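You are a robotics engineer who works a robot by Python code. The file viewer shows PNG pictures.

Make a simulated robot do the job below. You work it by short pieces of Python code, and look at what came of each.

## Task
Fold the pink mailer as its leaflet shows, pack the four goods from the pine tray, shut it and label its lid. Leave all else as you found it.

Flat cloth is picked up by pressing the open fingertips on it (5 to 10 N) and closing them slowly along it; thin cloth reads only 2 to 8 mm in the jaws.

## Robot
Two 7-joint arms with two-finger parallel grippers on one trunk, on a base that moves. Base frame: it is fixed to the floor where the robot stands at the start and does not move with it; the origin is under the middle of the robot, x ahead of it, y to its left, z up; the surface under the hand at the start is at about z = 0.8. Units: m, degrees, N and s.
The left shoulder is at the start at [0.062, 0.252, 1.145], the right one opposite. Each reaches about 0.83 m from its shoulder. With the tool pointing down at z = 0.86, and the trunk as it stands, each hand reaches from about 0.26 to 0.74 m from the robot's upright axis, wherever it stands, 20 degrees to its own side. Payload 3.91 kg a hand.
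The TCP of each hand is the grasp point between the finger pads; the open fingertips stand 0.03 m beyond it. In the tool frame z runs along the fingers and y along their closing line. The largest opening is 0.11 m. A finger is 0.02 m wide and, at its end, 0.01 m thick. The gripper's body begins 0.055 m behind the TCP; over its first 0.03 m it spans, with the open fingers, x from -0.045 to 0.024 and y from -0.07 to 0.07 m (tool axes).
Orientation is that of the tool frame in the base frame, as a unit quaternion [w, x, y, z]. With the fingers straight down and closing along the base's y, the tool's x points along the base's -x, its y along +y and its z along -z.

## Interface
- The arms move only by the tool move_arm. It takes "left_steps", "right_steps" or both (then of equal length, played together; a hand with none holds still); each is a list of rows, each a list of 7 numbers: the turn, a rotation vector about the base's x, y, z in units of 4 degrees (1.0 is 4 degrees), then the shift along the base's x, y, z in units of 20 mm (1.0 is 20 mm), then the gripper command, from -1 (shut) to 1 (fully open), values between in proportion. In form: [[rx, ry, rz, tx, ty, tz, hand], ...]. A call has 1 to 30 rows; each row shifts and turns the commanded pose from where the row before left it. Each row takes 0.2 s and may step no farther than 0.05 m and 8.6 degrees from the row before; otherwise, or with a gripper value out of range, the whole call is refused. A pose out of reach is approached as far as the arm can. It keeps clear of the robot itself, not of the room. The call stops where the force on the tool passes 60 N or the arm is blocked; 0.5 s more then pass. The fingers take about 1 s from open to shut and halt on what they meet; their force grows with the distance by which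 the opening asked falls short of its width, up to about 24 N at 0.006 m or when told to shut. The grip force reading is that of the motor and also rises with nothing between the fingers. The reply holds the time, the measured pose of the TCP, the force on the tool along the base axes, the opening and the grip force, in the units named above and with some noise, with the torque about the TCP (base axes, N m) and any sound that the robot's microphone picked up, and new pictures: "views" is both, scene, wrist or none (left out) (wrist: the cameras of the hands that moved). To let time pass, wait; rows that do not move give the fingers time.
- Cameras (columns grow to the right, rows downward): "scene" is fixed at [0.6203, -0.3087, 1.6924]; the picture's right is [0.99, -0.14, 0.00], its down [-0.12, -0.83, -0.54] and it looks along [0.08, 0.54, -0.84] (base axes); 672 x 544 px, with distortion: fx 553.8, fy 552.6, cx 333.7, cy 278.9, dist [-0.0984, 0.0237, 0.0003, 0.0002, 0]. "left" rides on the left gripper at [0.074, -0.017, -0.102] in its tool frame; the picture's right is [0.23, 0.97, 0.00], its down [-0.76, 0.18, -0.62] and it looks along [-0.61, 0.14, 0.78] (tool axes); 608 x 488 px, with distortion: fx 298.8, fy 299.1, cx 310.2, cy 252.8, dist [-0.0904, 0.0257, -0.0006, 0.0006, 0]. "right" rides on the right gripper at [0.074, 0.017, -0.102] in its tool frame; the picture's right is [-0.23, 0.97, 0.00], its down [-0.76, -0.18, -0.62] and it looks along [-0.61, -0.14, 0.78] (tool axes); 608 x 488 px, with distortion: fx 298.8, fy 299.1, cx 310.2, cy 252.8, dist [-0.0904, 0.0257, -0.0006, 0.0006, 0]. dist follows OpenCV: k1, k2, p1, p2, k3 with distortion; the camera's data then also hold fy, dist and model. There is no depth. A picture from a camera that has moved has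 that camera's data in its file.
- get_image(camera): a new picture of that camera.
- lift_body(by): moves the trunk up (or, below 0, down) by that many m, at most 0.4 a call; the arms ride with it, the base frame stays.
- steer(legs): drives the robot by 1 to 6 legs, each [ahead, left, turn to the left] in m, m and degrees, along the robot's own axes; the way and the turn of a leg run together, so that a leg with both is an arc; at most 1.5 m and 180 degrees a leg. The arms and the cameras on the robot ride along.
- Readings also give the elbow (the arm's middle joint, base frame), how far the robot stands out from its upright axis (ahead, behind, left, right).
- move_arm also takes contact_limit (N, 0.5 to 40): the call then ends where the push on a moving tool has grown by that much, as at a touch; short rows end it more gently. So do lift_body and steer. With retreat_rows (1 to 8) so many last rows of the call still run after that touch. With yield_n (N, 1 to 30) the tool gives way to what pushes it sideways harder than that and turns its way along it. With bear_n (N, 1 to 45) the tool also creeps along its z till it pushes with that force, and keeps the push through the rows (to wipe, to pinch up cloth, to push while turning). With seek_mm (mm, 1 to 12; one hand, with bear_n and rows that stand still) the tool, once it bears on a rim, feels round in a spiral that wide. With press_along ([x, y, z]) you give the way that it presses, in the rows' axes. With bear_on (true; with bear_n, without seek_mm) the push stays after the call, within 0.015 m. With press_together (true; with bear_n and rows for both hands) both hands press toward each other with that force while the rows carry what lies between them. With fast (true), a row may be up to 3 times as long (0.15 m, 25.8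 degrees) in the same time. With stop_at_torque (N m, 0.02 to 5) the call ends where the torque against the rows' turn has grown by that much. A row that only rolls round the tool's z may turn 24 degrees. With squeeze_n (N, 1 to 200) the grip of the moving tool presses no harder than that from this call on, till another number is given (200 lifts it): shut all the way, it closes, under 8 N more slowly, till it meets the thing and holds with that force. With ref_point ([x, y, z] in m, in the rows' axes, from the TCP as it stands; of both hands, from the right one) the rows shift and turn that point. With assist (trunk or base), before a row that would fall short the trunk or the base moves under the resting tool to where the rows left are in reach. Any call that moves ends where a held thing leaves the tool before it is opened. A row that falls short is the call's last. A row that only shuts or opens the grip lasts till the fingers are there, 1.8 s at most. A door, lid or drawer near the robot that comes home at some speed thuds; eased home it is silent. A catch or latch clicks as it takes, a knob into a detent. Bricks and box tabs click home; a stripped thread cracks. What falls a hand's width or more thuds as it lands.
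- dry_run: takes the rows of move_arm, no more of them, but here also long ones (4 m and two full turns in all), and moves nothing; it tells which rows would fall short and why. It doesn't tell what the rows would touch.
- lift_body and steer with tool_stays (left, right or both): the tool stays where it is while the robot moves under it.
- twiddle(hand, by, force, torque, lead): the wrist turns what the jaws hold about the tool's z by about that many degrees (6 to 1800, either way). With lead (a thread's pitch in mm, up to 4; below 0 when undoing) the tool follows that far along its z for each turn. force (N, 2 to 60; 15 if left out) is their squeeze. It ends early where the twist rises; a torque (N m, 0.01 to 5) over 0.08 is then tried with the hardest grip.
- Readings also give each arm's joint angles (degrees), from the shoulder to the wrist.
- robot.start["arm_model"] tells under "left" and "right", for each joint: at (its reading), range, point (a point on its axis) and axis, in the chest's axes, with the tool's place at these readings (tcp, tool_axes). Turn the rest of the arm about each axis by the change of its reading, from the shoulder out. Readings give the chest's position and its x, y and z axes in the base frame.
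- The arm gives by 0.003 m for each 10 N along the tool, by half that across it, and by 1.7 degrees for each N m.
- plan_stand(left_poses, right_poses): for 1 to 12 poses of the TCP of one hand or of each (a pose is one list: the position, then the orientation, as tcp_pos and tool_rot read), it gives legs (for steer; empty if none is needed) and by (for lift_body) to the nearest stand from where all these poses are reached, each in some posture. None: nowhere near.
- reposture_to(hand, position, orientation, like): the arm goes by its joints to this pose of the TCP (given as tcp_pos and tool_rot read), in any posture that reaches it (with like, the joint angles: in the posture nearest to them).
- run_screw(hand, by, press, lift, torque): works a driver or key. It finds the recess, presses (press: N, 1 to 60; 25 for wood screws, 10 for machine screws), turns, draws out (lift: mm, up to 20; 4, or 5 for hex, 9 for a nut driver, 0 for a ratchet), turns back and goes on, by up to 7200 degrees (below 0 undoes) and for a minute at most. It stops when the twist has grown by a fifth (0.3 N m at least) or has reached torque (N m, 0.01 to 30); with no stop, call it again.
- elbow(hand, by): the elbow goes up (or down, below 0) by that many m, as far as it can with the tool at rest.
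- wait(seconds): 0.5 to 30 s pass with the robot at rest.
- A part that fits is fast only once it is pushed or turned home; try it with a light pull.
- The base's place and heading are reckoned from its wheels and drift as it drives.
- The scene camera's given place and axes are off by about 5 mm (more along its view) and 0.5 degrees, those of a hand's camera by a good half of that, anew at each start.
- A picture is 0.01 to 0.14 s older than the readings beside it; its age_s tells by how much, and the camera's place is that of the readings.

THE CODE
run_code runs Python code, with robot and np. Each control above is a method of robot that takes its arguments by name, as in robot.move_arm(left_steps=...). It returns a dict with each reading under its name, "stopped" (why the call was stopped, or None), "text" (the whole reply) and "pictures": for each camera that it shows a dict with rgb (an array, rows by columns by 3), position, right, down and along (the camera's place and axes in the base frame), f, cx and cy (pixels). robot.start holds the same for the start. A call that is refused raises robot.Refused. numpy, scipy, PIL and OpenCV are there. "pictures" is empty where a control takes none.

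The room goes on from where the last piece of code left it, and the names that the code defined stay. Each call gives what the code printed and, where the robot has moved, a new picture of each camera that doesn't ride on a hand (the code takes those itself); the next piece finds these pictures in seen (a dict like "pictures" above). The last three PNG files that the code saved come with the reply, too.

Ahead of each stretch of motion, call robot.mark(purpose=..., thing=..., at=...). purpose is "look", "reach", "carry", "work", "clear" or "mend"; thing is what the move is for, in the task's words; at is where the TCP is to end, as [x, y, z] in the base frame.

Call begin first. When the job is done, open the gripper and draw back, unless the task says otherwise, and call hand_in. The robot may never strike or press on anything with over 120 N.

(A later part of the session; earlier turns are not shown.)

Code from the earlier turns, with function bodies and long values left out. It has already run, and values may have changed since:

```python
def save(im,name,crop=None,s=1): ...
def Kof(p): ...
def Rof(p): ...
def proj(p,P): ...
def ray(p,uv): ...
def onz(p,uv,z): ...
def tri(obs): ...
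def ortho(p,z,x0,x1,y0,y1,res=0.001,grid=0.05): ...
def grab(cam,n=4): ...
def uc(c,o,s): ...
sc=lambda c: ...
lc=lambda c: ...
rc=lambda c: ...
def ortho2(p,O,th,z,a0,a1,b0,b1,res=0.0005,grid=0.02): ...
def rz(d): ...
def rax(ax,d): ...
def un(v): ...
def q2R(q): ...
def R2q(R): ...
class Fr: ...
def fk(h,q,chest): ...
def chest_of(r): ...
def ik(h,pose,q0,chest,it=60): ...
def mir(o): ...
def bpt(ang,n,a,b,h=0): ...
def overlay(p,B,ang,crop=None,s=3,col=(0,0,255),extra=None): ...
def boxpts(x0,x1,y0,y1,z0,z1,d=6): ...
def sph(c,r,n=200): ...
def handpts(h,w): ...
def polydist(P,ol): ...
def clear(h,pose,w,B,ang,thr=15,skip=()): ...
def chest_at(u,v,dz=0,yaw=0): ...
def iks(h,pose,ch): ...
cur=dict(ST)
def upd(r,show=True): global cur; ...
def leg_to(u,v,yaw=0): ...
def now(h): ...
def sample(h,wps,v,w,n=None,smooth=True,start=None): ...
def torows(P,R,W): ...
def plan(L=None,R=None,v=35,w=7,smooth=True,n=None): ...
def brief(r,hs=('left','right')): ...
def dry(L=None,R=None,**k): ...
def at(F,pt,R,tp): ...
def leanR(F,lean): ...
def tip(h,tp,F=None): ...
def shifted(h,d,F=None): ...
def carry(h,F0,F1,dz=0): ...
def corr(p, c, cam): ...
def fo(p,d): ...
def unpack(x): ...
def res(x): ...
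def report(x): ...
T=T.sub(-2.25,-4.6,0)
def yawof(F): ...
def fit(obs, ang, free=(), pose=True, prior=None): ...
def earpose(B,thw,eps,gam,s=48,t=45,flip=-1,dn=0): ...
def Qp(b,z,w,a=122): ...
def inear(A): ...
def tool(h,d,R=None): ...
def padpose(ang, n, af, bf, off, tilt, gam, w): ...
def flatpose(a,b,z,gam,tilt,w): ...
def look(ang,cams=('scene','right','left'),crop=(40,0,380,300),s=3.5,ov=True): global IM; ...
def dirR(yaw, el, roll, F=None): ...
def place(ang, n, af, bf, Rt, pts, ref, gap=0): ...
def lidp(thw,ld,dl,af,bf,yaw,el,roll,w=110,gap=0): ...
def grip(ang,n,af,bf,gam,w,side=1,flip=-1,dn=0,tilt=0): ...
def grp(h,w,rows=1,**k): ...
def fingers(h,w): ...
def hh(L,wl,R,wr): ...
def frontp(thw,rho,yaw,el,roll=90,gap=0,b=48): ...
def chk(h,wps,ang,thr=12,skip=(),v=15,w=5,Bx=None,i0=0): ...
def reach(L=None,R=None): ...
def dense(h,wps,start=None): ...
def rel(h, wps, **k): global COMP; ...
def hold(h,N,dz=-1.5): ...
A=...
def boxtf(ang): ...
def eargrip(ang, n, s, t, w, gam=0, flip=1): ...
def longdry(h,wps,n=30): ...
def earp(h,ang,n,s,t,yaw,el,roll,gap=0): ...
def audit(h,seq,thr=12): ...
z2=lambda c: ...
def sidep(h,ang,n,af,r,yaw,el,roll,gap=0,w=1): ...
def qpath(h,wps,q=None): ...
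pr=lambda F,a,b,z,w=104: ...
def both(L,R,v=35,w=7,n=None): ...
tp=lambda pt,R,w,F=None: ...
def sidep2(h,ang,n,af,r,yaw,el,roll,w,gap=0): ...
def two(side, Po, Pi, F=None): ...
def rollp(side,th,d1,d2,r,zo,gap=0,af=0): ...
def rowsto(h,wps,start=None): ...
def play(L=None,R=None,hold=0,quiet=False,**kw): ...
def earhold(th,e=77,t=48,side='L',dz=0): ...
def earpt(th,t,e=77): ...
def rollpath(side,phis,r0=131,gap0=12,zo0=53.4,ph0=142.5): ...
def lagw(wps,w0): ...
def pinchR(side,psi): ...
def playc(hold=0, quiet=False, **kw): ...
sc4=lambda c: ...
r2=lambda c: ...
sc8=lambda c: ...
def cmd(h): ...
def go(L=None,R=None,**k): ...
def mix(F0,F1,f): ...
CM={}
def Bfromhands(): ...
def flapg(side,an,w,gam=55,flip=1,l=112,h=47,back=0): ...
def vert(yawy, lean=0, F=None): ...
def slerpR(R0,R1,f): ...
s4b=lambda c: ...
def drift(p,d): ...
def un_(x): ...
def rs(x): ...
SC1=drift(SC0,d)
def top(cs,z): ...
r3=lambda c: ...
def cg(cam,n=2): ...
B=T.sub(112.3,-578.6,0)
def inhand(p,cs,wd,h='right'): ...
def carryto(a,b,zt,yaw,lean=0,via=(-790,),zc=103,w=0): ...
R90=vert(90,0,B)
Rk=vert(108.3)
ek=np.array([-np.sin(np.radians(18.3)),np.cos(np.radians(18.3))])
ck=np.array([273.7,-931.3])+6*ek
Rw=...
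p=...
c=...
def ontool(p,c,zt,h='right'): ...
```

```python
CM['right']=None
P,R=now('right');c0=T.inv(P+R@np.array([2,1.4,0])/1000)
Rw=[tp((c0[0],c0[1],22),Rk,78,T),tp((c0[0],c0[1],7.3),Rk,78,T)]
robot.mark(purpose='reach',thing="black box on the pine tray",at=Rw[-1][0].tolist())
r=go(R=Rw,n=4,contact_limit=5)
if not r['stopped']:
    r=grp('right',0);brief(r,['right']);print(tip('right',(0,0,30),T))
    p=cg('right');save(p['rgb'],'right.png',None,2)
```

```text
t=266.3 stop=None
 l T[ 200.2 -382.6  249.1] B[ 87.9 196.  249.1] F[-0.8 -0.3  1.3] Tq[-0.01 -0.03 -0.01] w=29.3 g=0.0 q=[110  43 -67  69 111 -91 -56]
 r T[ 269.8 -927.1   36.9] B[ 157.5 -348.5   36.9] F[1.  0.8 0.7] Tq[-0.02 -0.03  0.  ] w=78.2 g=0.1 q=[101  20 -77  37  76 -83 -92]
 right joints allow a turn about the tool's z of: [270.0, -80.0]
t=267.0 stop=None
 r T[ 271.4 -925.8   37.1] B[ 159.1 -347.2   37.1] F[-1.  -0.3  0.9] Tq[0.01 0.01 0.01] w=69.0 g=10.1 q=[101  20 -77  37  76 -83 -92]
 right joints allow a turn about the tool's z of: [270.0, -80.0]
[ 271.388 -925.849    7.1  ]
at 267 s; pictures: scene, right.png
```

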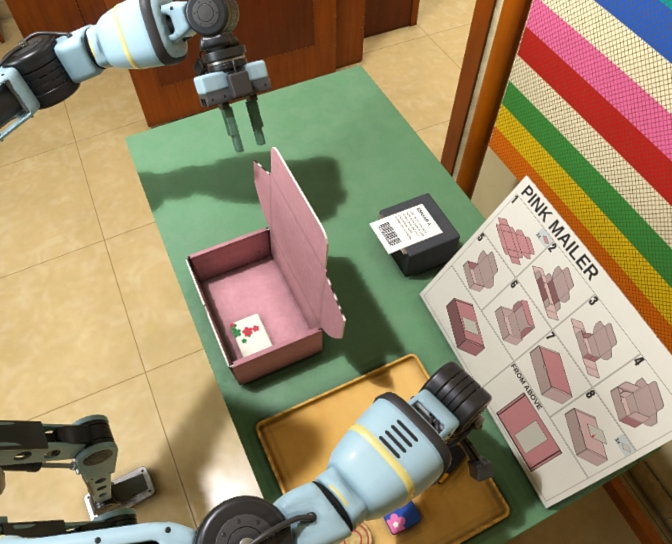

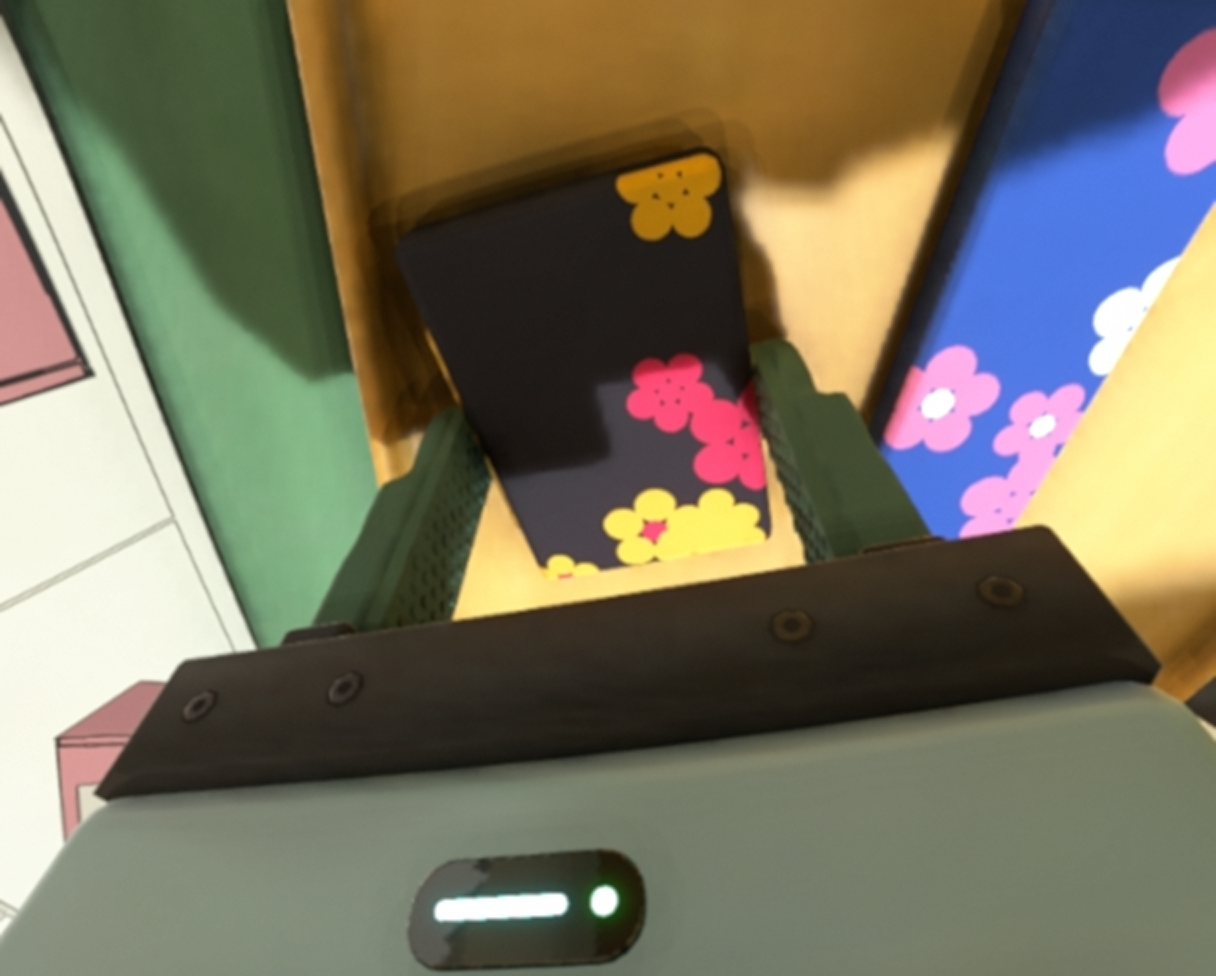

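```python
print(inhand(p,[(393,241),(722,147),(771,541),(549,583)],69.3))
t0=tip('right',(0,0,30),T)
Rw=[tp((t0[0]-2,t0[1],30),Rk,0,T),tp((185,-872,80),vert(101),0,T),tp((106,-775,101),vert(94),0,T),tp((-16,-80,103),R90,0),tp((-16,35,84),R90,0),tp((-16,54.5,45),R90,0),tp((-16,54.5,12),R90,0),tp((-16,54.5,4.6),R90,0)]
c=chk('right',[(a,b,69) for a,b,_ in Rw],A,thr=14,skip=('base',),i0=3)
print([hh(now('left'),30,q,69) for q in Rw[3:]])
if all(v[0]>=7 or 'table' in k for k,v in c.items()) and reach(R=Rw):
    robot.mark(purpose='carry',thing="black box, into the pink mailer",at=Rw[-1][0].tolist())
    r=go(R=Rw,v=28,w=7,hold=1)
    look(A,['right','left'],ov=False)
```

```text
(np.float64(9.5), array([ 1.6, -0.4, 27.6]), array([ 53.6,  55. , -50. , -52.1]))
right 49 {'f+:F': (12, 47), 'f+:table': (5, 48), 'f-:table': (5, 48), 'body:F': (12, 48)}
[213, 107, 91, 86, 86]
every row is in reach
t=272.4 stop=None
 l T[ 200.2 -382.6  249. ] B[ 87.9 196.  249. ] F[-0.7  0.1  0. ] Tq[-0.01 -0.04  0.  ] w=29.3 g=0.0 q=[109  43 -67  69 111 -91 -56]
 r T[  96.7 -526.1   34.1] B[-15.6  52.5  34.1] F[-0.4  0.2 -0.9] Tq[ 0.01 -0.    0.03] w=69.0 g=10.0 q=[ 97 -10 -86  60  70 -87 -20]
 right joints allow a turn about the tool's z of: [200.0, -150.0]
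at 272 s; pictures: scene, right.png, left.png
```

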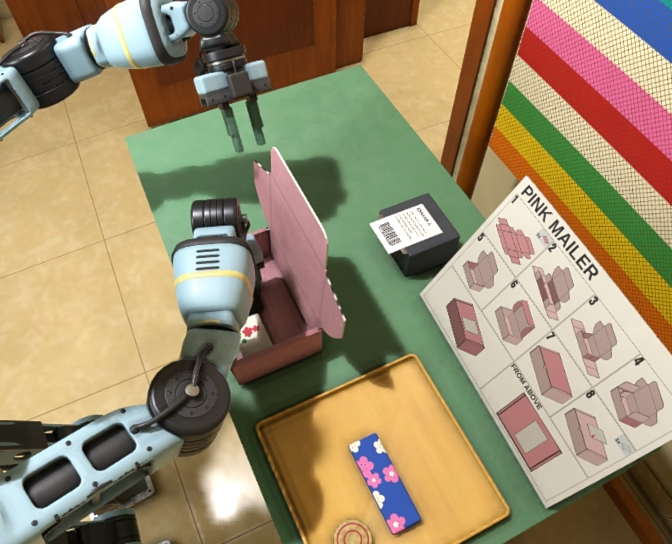

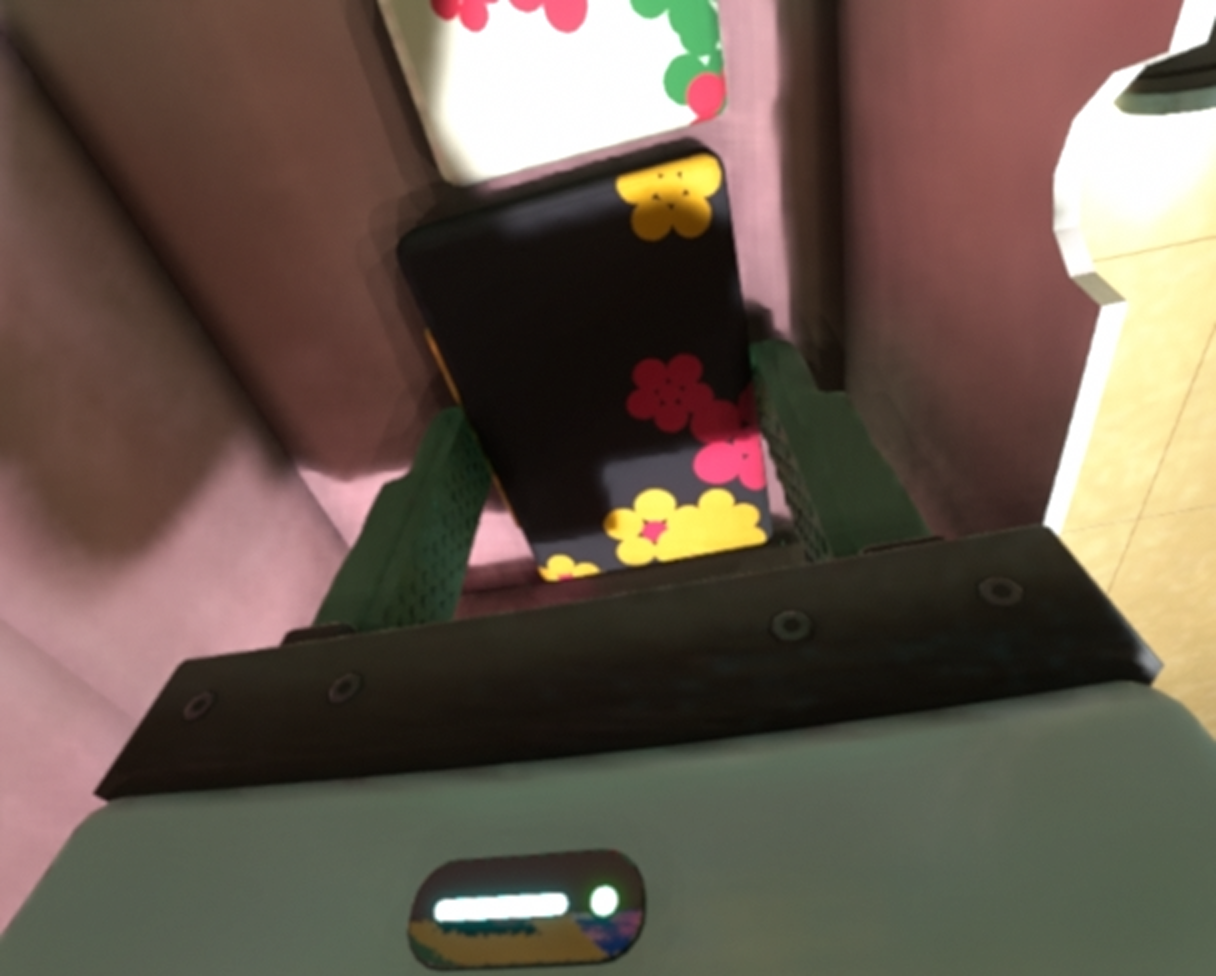

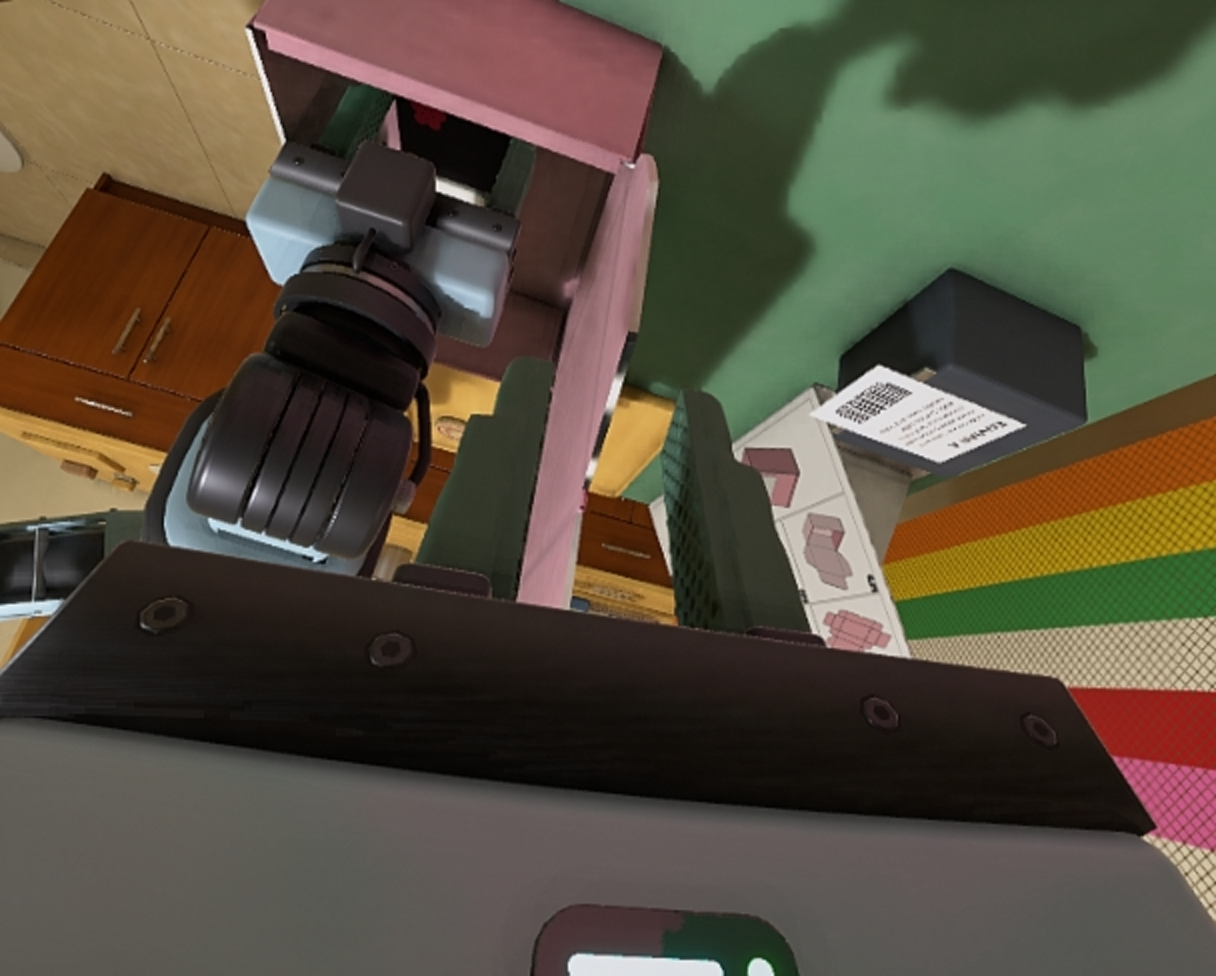

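```python
robot.mark(purpose='clear',thing="black box",at=tp((-16,40,98),R90,76)[0].tolist())
r=grp('right',76)
Rr_=vert(0,8)
Rw=[tp((-16,52,40),R90,76),tp((-14,20,88),R90,76),tp((-12,-85,103),vert(80),76),tp((98,-800,100),vert(48,3),76,T),tp((96,-950,72),vert(8,7),76,T),tp((96,-1001.6,45),Rr_,76,T)]
c=chk('right',Rw,A,thr=14,skip=('base',),i0=2)
if all(v[0]>=6 or 'table' in k for k,v in c.items()) and reach(R=Rw):
    robot.mark(purpose='reach',thing="round piece on the pine tray",at=Rw[-1][0].tolist())
    r=go(R=Rw,v=32,w=7.5)
    p=cg('right');save(p['rgb'],'right.png',None,2)
```

```text
right 44 {'f+:F': (11, 2)}
every row is in reach
t=278.0 stop=None
 l T[ 200.1 -382.7  249. ] B[ 87.8 195.9 249. ] F[-0.6 -0.5  0. ] Tq[ 0.    0.   -0.01] w=29.3 g=0.2 q=[109  43 -68  69 111 -91 -56]
 r T[   93.6 -1003.     72.7] B[ -18.7 -424.4   72.7] F[-0.2  0.5  0.3] Tq[ 0.03 -0.01 -0.01] w=75.7 g=0.0 q=[ 86  64 -67 106  71 -83  40]
 right joints allow a turn about the tool's z of: [130.0, -210.0]
at 278 s; pictures: scene, right.png
```

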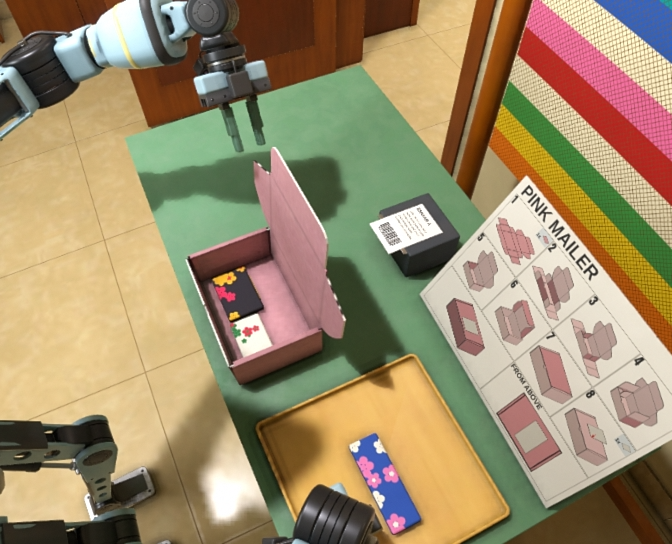

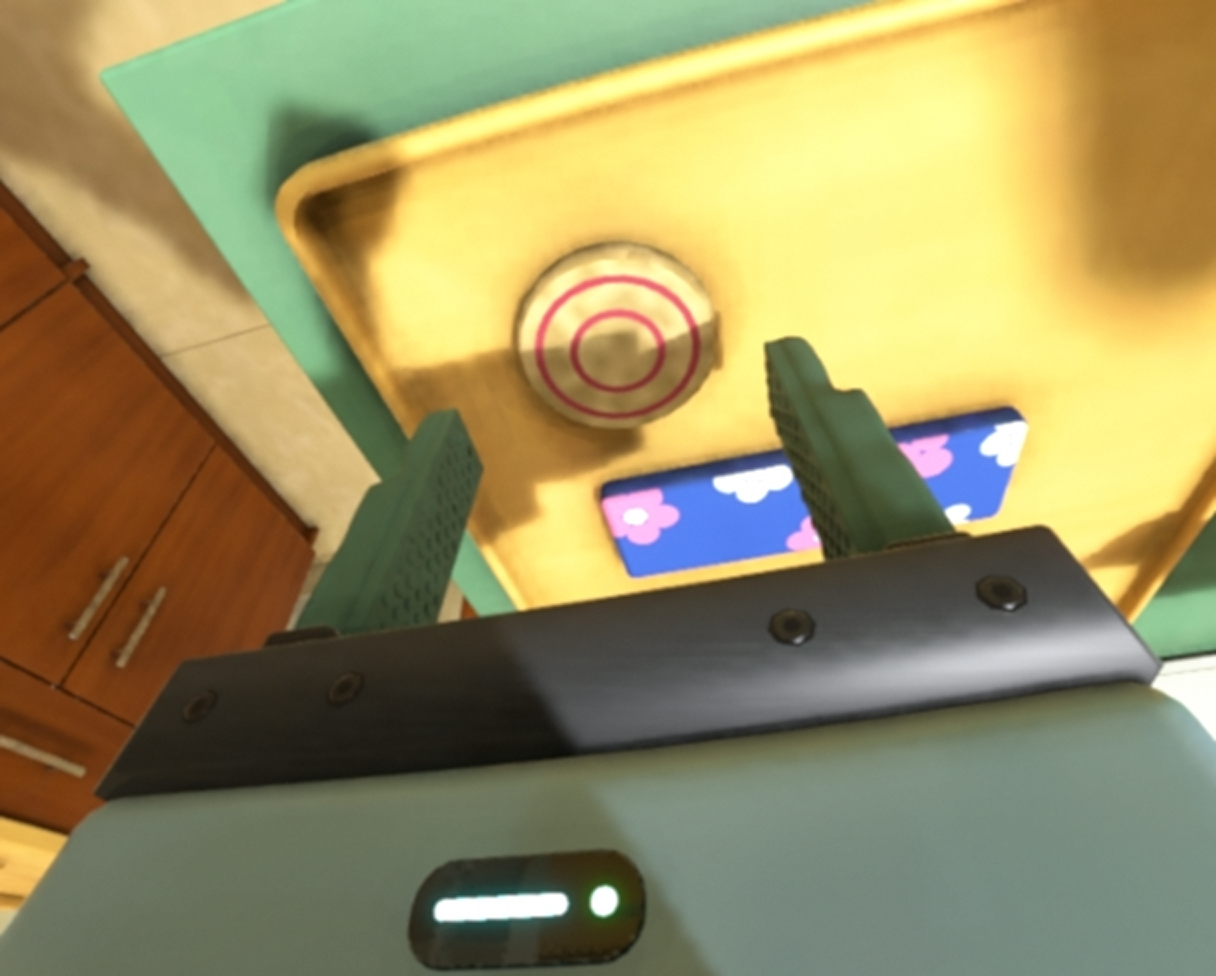

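```python
X,e=tri([(SC1,sc4((451,796))),(p,r2((617,351)))]);cr=T.inv(X);print(cr,e,[T.inv(onz(p,r2(c),X[2])[0]).round(1) for c in ((514,350),(719,335),(622,430))])
CM['right']=None
Rw=[tp((cr[0]-2,cr[1],24),Rr_,74,T),tp((cr[0]+0.7,cr[1],8.6),Rr_,74,T)]
robot.mark(purpose='reach',thing="round piece on the pine tray",at=Rw[-1][0].tolist())
if abs(cr[0]-100.4)<6 and abs(cr[1]+1001.6)<6:
    r=go(R=Rw,n=4,contact_limit=5,quiet=True)
    if not r['stopped']:
        r=grp('right',0);brief(r,['right']);print(tip('right',(0,0,30),T))
        p=cg('right');save(p['rgb'],'right.png',None,2)
    else: brief(r)
```

```text
[  100.408 -1002.137    13.185] [array([0.1, 0.7]), array([1.8, 0.3])] [array([   92. , -1032.1,    13.2]), array([ 101.9, -973.3,   13.2]), array([  129.3, -1008.4,    13.2])]
t=280.9 stop=None
 r T[   96.  -1001.6    40.5] B[ -16.3 -423.    40.5] F[0.3 0.3 0.3] Tq[ 0.02 -0.01  0.01] w=56.9 g=11.3 q=[ 82  62 -68 104  68 -79  40]
 right joints allow a turn about the tool's z of: [130.0, -210.0]
[  100.472 -1001.404    10.831]
at 281 s; pictures: scene, right.png
```

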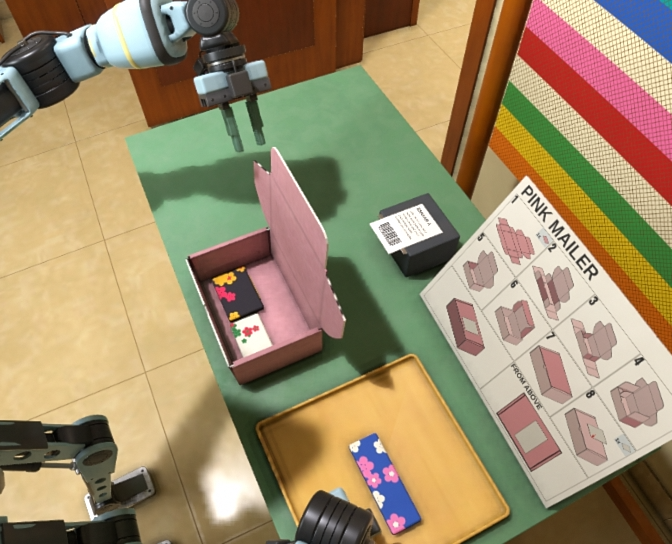

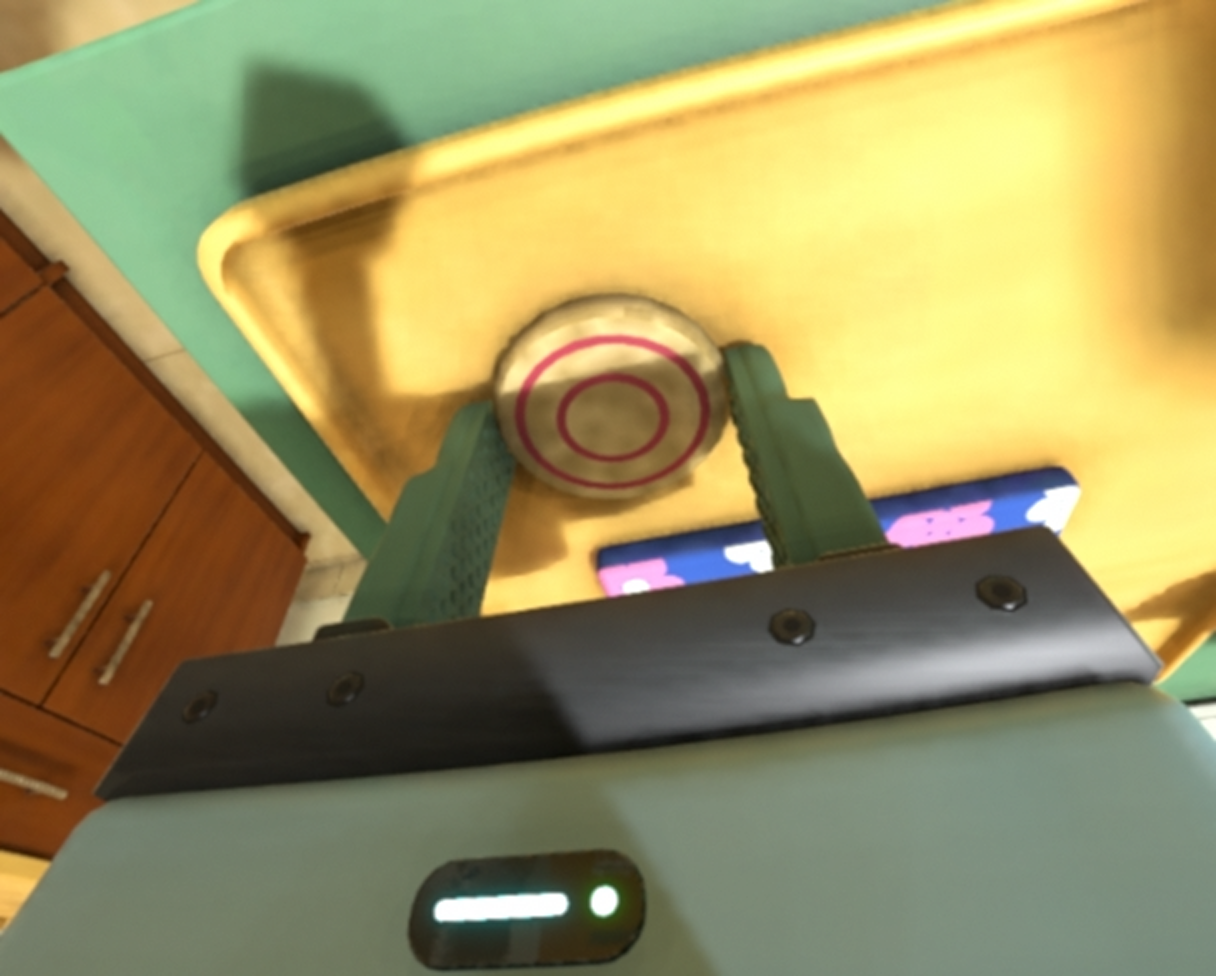

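```python
robot.mark(purpose='mend',thing="round piece, deeper grip",at=shifted('right',(0,0,-3.3))[0].tolist())
CM['right']=None
P,R=now('right')
r=play(R=[(P,R,62),(P+[0,0,-0.002],R,62),(P+[0,0,-0.0036],R,62)],quiet=True)
r=grp('right',0);brief(r,['right']);print(tip('right',(0,0,30),T))
```

```text
t=282.6 stop=None
 r T[   95.7 -1001.7    37.2] B[ -16.6 -423.1   37.2] F[-0.3 -1.3  2.5] Tq[-0.07  0.05 -0.02] w=57.3 g=10.4 q=[ 82  62 -68 104  68 -79  40]
 right joints allow a turn about the tool's z of: [130.0, -210.0]
[   99.992 -1001.609     7.511]
at 283 s; pictures: scene
```

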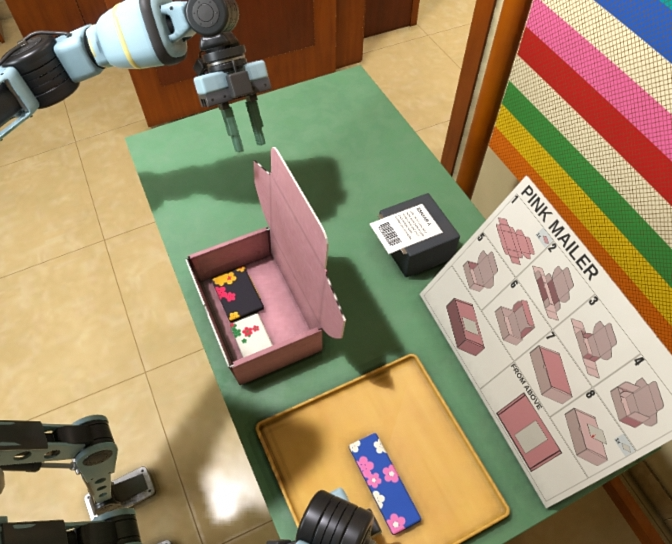

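```python
Rb=vert(0,8,B)
Rw=[tp((100,-999,32),Rr_,0,T),tp((112,-880,88),Rr_,0,T),tp((124,-750,103),Rr_,0,T),tp((24,-70,100),Rb,0),tp((33,-52,60),Rb,0),tp((39,-51,14),Rb,0),tp((39.3,-51,5.0),Rb,0)]
c=chk('right',[(a,b,57) for a,b,_ in Rw],A,thr=14,skip=('base',),i0=3)
if all(v[0]>=6 or 'table' in k for k,v in c.items()) and reach(R=Rw):
    robot.mark(purpose='carry',thing="round piece, into the pink mailer",at=Rw[-1][0].tolist())
    r=go(R=Rw,v=28,w=7,hold=1);print(tip('right',(0,0,30)))
    look(A,['right','left'],ov=False)
```

```text
right 41 {'f+:table': (4, 40), 'f-:table': (4, 40), 'body:lid': (13, 40), 'body:oR': (10, 40), 'body:tR': (7, 40), 'body:iR': (7, 40), 'body:eBR': (12, 40)}
every row is in reach
t=287.2 stop=None
 l T[ 200.  -382.7  249.2] B[ 87.7 195.9 249.2] F[-1.2 -0.1  0.4] Tq[ 0.03  0.01 -0.02] w=29.3 g=0.2 q=[109  43 -68  69 111 -91 -56]
 r T[ 147.4 -630.    34.3] B[ 35.1 -51.4  34.3] F[-0.1 -0.9 -0.1] Tq[-0.04  0.02 -0.04] w=57.3 g=10.0 q=[ 93   6 -79  74  58 -88  65]
 right joints allow a turn about the tool's z of: [140.0, -240.0]
[ 39.373 -51.42    4.601]
at 287 s; pictures: scene, right.png, left.png
```

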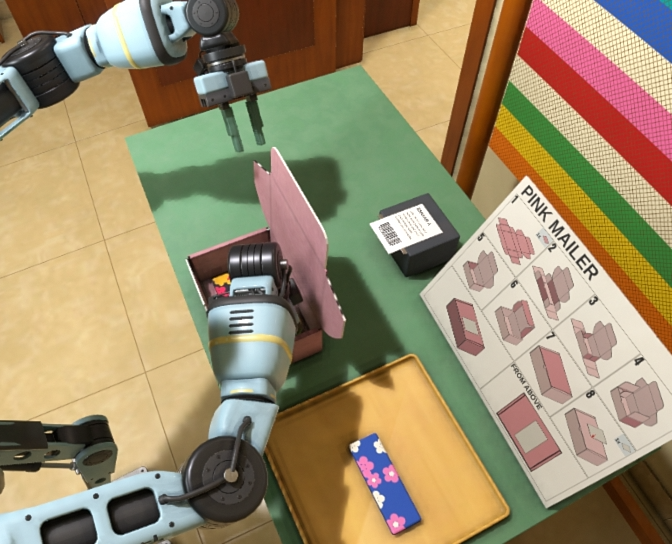

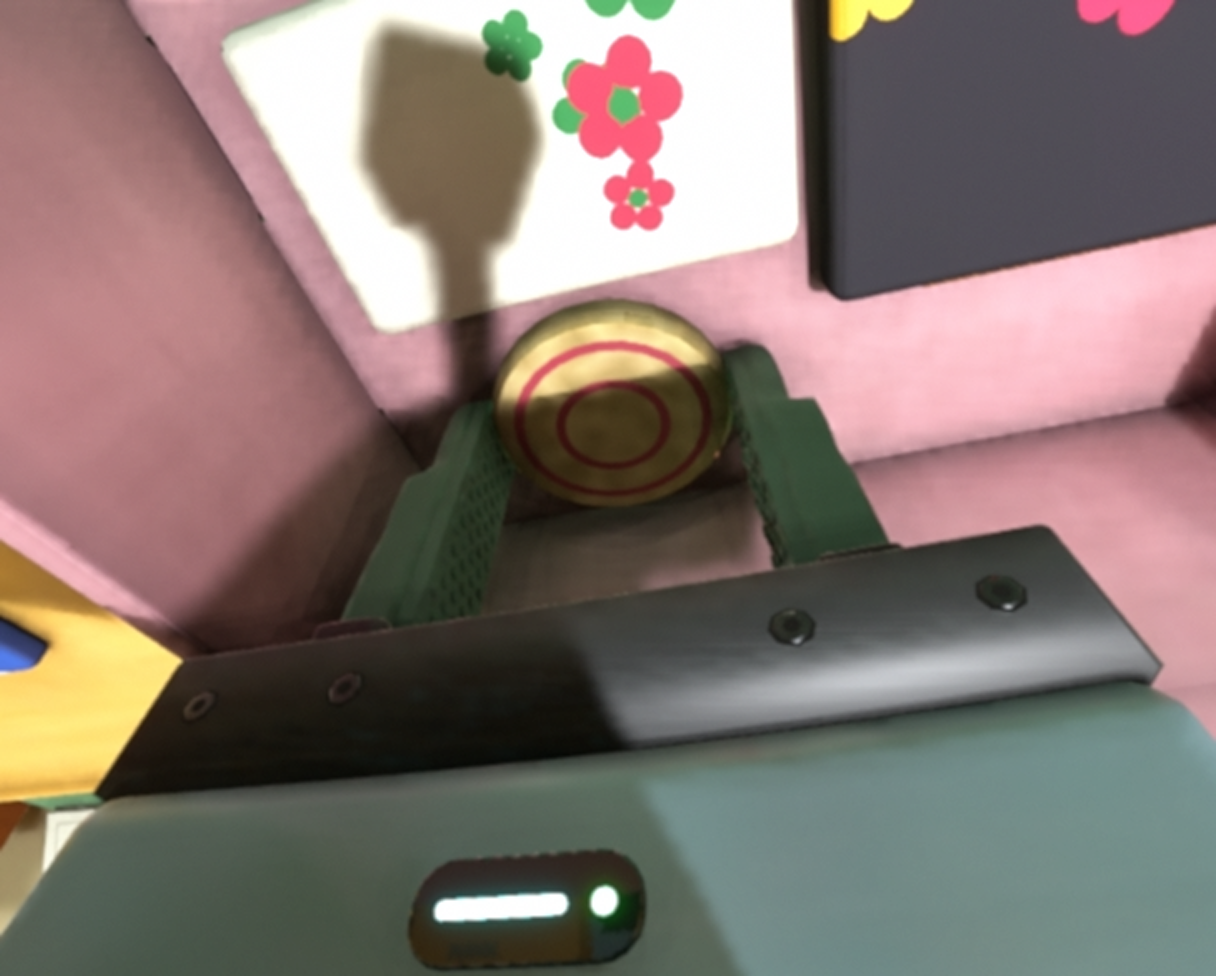

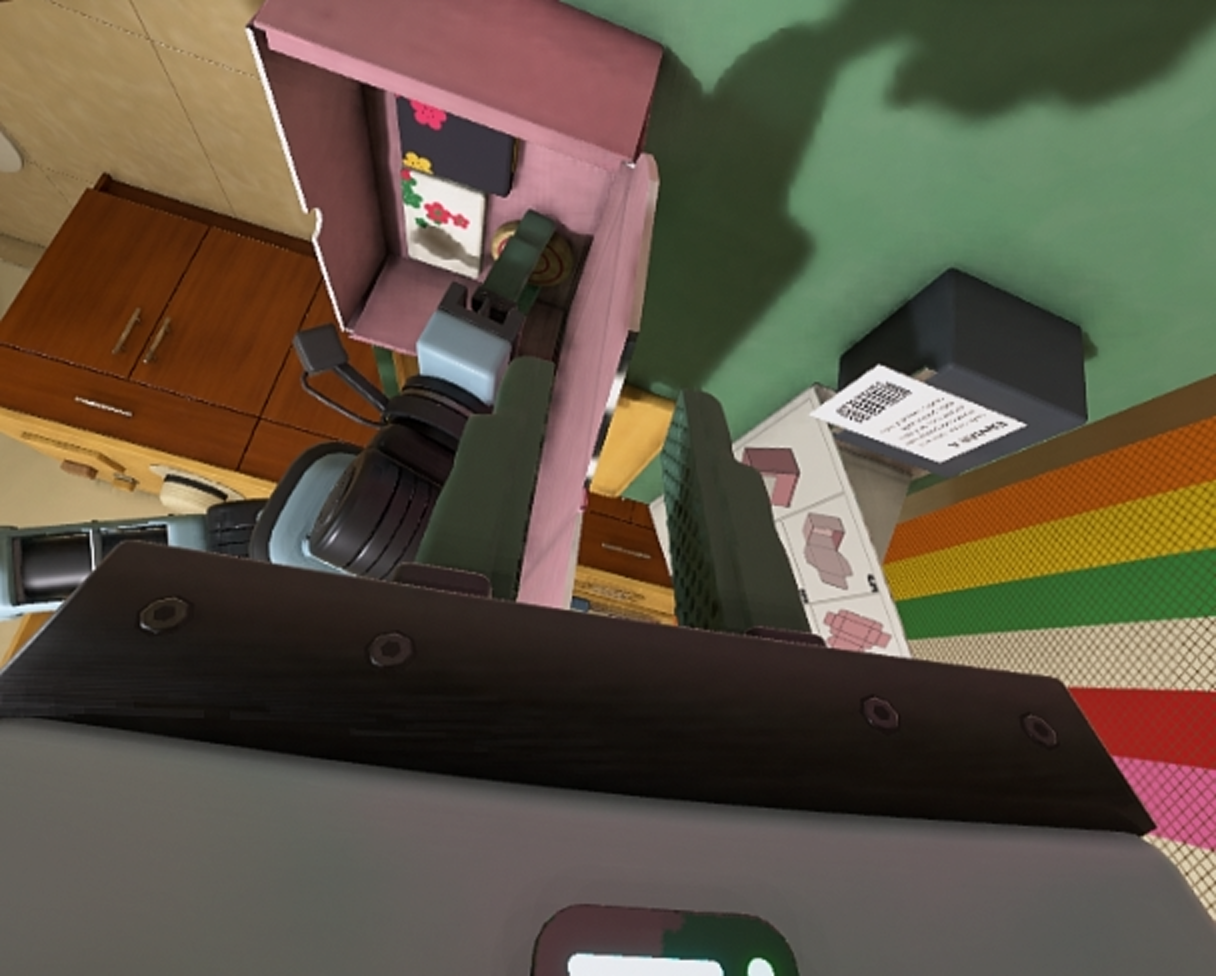

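```python
robot.mark(purpose='clear',thing="round piece",at=tp((20,-66,98),Rb,66)[0].tolist())
r=grp('right',66)
Rl_=vert(89.4)
Rw=[tp((33,-51,45),Rb,66),tp((20,-58,96),Rb,66),tp((112,-750,102),vert(18,6),66,T),tp((150,-880,80),vert(66,2),66,T),tp((179,-945,42),Rl_,66,T),tp((180.6,-947.6,24),Rl_,66,T)]
c=chk('right',Rw,A,thr=14,skip=('base',),i0=2)
if all(v[0]>=6 or 'table' in k for k,v in c.items()) and reach(R=Rw):
    robot.mark(purpose='reach',thing="blue box on the pine tray",at=tp((180.6,-947.6,8),Rl_,66,T)[0].tolist())
    r=go(R=Rw,v=30,w=7.5,quiet=True)
    p=cg('right');save(p['rgb'],'right.png',None,2);print(tip('right',(0,0,30),T))
```

```text
right 37 {'f-:tR': (12, 2), 'f-:iR': (12, 2)}
every row is in reach
[ 181.98  -947.668   23.4  ]
at 292 s; pictures: scene, right.png
```

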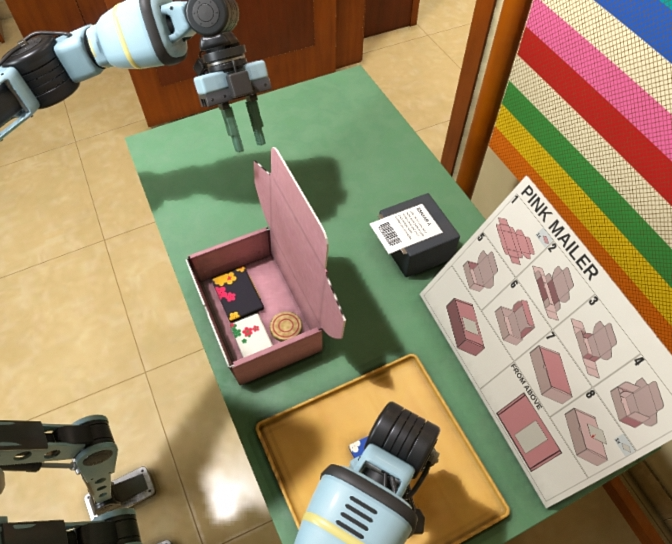

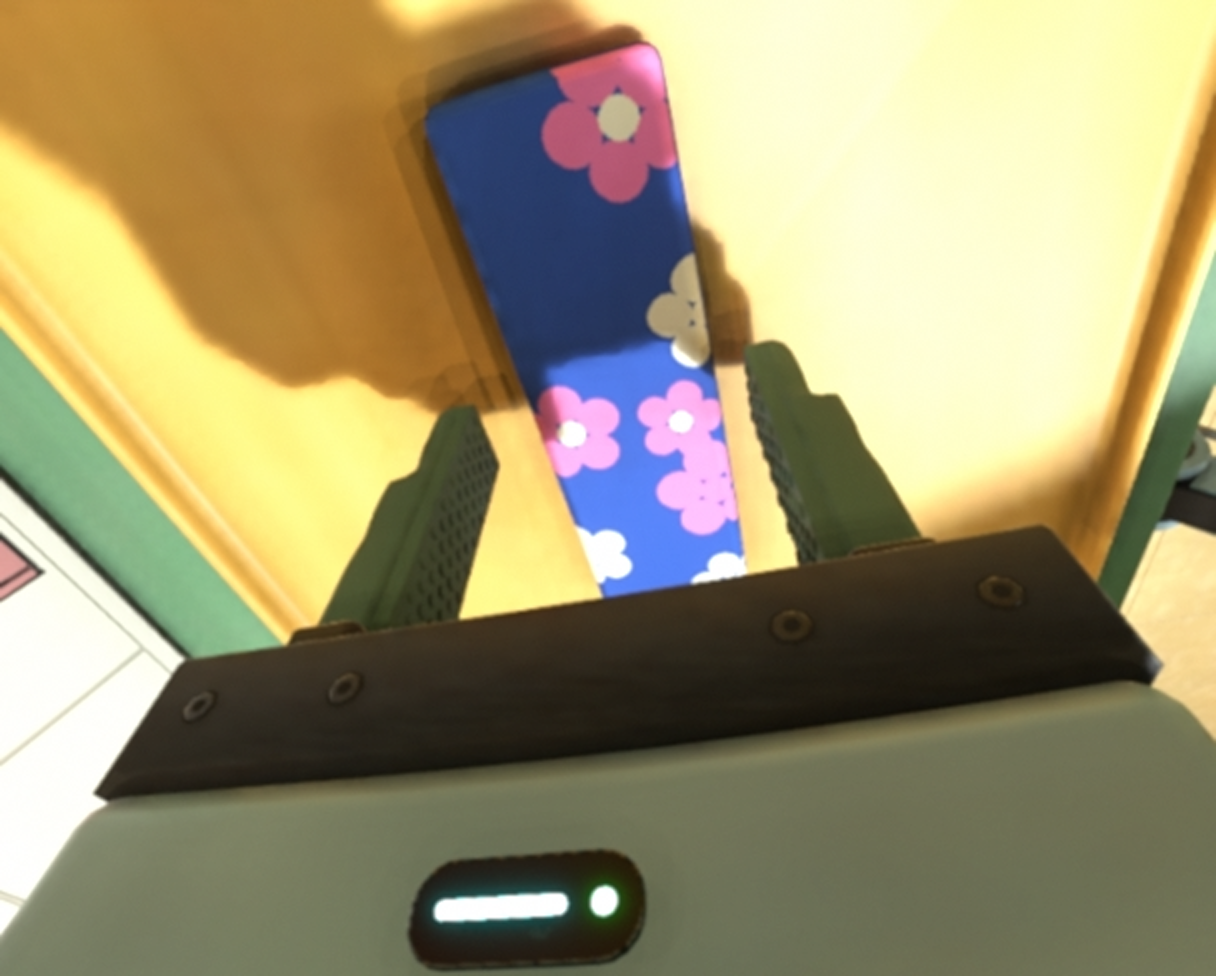

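```python
r=go(R=[tp((180,-947.6,8.8),Rl_,64,T)],n=2,quiet=True)
r=grp('right',0);brief(r,['right']);t0=tip('right',(0,0,30),T);print(t0)
Rw=[tp((179,-946,32),Rl_,0,T),tp((135,-880,92),Rl_,0,T),tp((100,-785,104),R90,0,T),tp((-17,-70,102),R90,0),tp((-18,2,88),R90,0),tp((-18,14,50),R90,0),tp((-18,14,21),R90,0)]
c=chk('right',[(a,b,49) for a,b,_ in Rw],A,thr=14,skip=('base',),i0=3)
if 46<cur['right_opening']*1000<52 and all(v[0]>=6 or 'table' in k for k,v in c.items()) and reach(R=Rw):
    robot.mark(purpose='carry',thing="blue box, into the pink mailer",at=tp((-18,14,15),R90,0)[0].tolist())
    r=go(R=Rw,v=28,w=7,quiet=True)
    r=go(R=[tp((-18,14,11),R90,0)],n=4,contact_limit=2.5);print(tip('right',(0,0,30)))
    look(A,['right','left'],ov=False)
```

```text
t=294.6 stop=None
 r T[ 181.1 -948.    37.9] B[  68.8 -369.4   37.9] F[ 0.2  1.2 -0.2] Tq[ 0.   -0.03 -0.02] w=49.2 g=11.7 q=[ 95  42 -76  76  75 -86 -56]
 right joints allow a turn about the tool's z of: [230.0, -110.0]
[ 181.037 -948.       7.9  ]
right 42 {}
every row is in reach
t=300.5 stop=stopped in row 3 (right hand): the force on the tool changed by as much as was asked; the commanded pose now lies on the row's line, as far along as the tool got
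 l T[ 200.  -382.7  249.1] B[ 87.7 195.9 249.1] F[-0.3 -0.1  0.2] Tq[ 0.01 -0.01  0.02] w=29.3 g=0.0 q=[109  43 -67  69 111 -91 -56]
 r T[  95.6 -564.2   47.2] B[-16.7  14.4  47.2] F[-0.6 -0.1  0.5] Tq[-0.01  0.01  0.01] w=49.2 g=11.6 q=[ 97  -2 -84  70  70 -90 -18]
 right joints allow a turn about the tool's z of: [210.0, -150.0]
 stopped in row 3 (right hand): the force on the tool changed by as much as was asked; the commanded pose now lies on the row's line, as far along as the tool got
[-16.552  14.333  17.2  ]
at 300 s; pictures: scene, right.png, left.png
```

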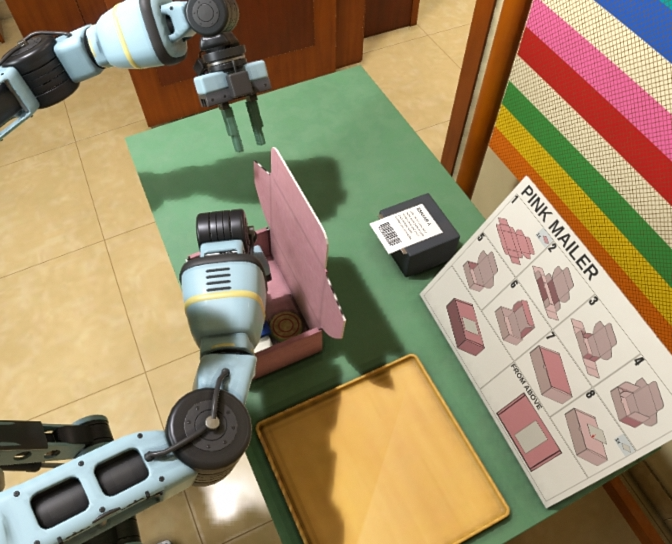

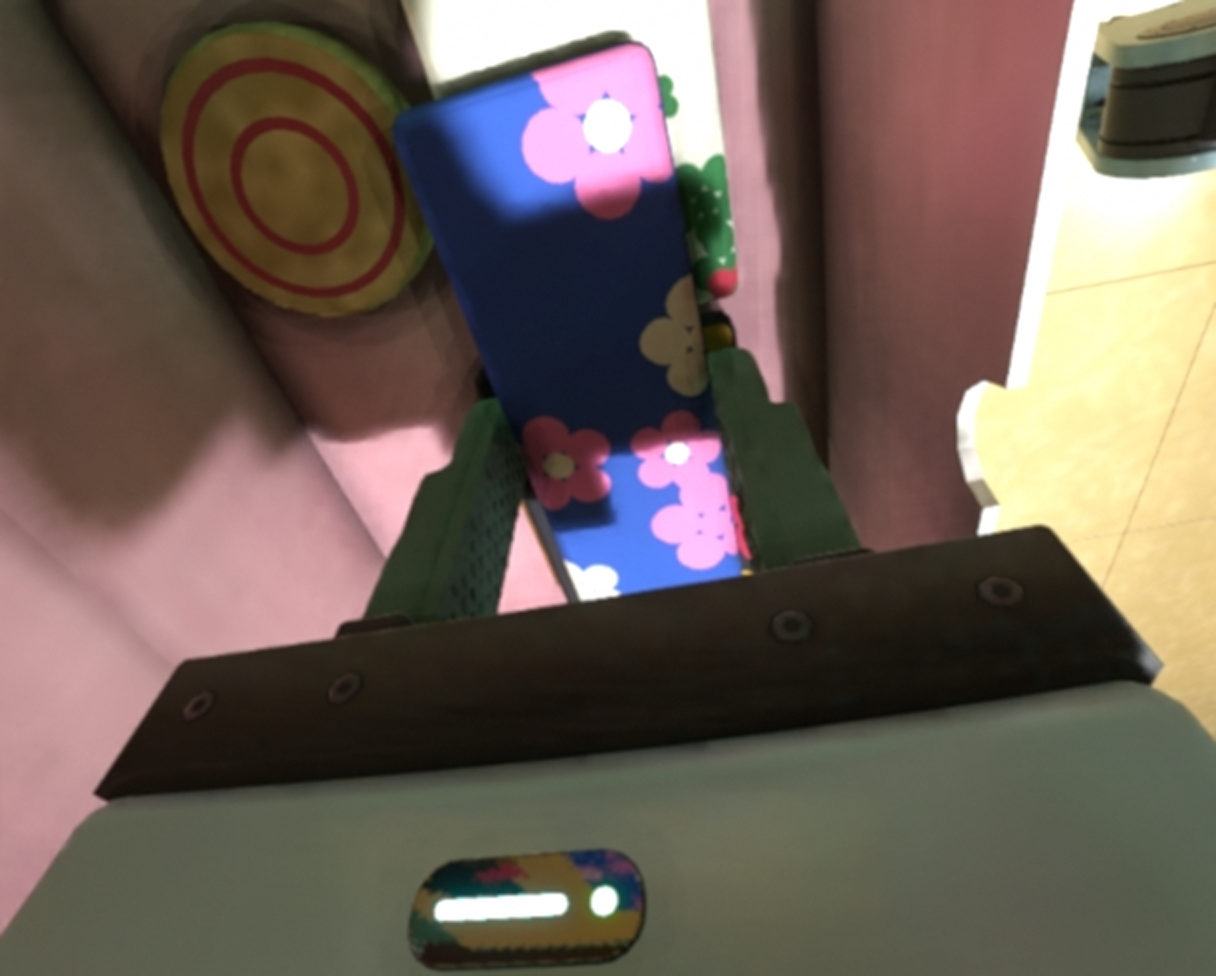

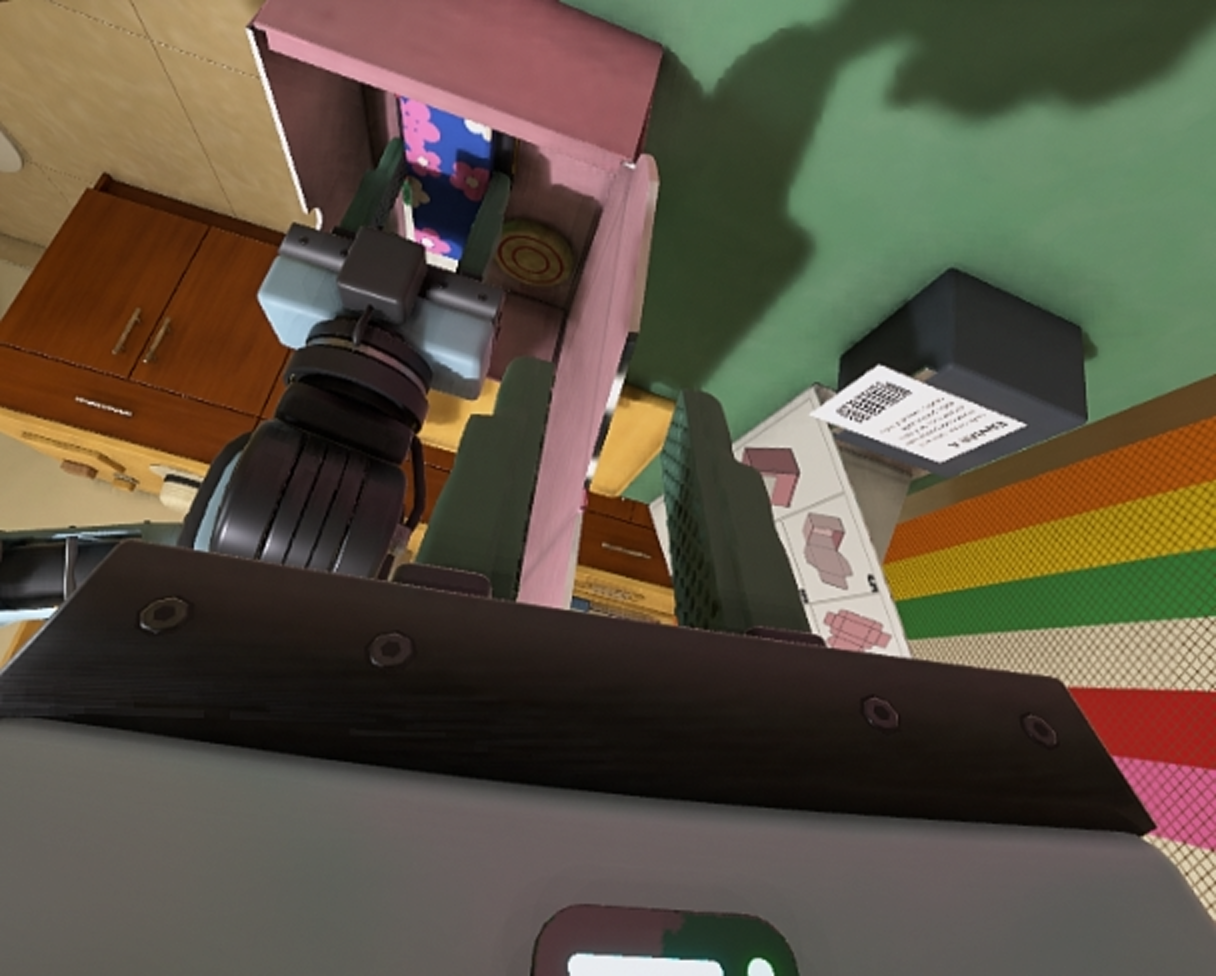

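```python
robot.mark(purpose='clear',thing="blue box",at=tp((-14,-10,95),R90,60)[0].tolist())
r=grp('right',60,squeeze_n=200)
Rpre=flapg('R',A,30,55,1,back=62)
Rw=[tp((-17,12,50),R90,60),tp((-12,-25,100),R90,55),tp((15,-130,165),slerpR(R90,Rpre[1],0.5),40),tp((62,-178,222),slerpR(R90,Rpre[1],0.92),32),Rpre]
c=chk('right',Rw,A,thr=14,skip=('base',),i0=2)
if all(v[0]>=8 or 'table' in k for k,v in c.items()) and reach(R=Rw):
    robot.mark(purpose='reach',thing="pink mailer's dust flaps",at=flapg('R',A,30,55,1)[0].tolist())
    r=go(R=Rw,v=30,w=7.5)
    look(A,crop=(150,120,400,380),s=4)
```

```text
right 29 {}
every row is in reach
t=304.5 stop=None
 l T[ 200.  -382.7  249.2] B[ 87.7 195.9 249.2] F[-0.7 -0.9  0.1] Tq[ 0.01  0.01 -0.02] w=29.3 g=0.0 q=[109  43 -68  69 111 -91 -56]
 r T[ 206.5 -768.5  242.4] B[  94.2 -189.9  242.4] F[0.8 0.3 0.5] Tq[-0.02  0.02 -0.01] w=30.7 g=0.0 q=[103  26 -55  68  98 -93 -48]
 right joints allow a turn about the tool's z of: [220.0, -120.0]
at 304 s; pictures: scene, scene.png, right.png, left.png
```

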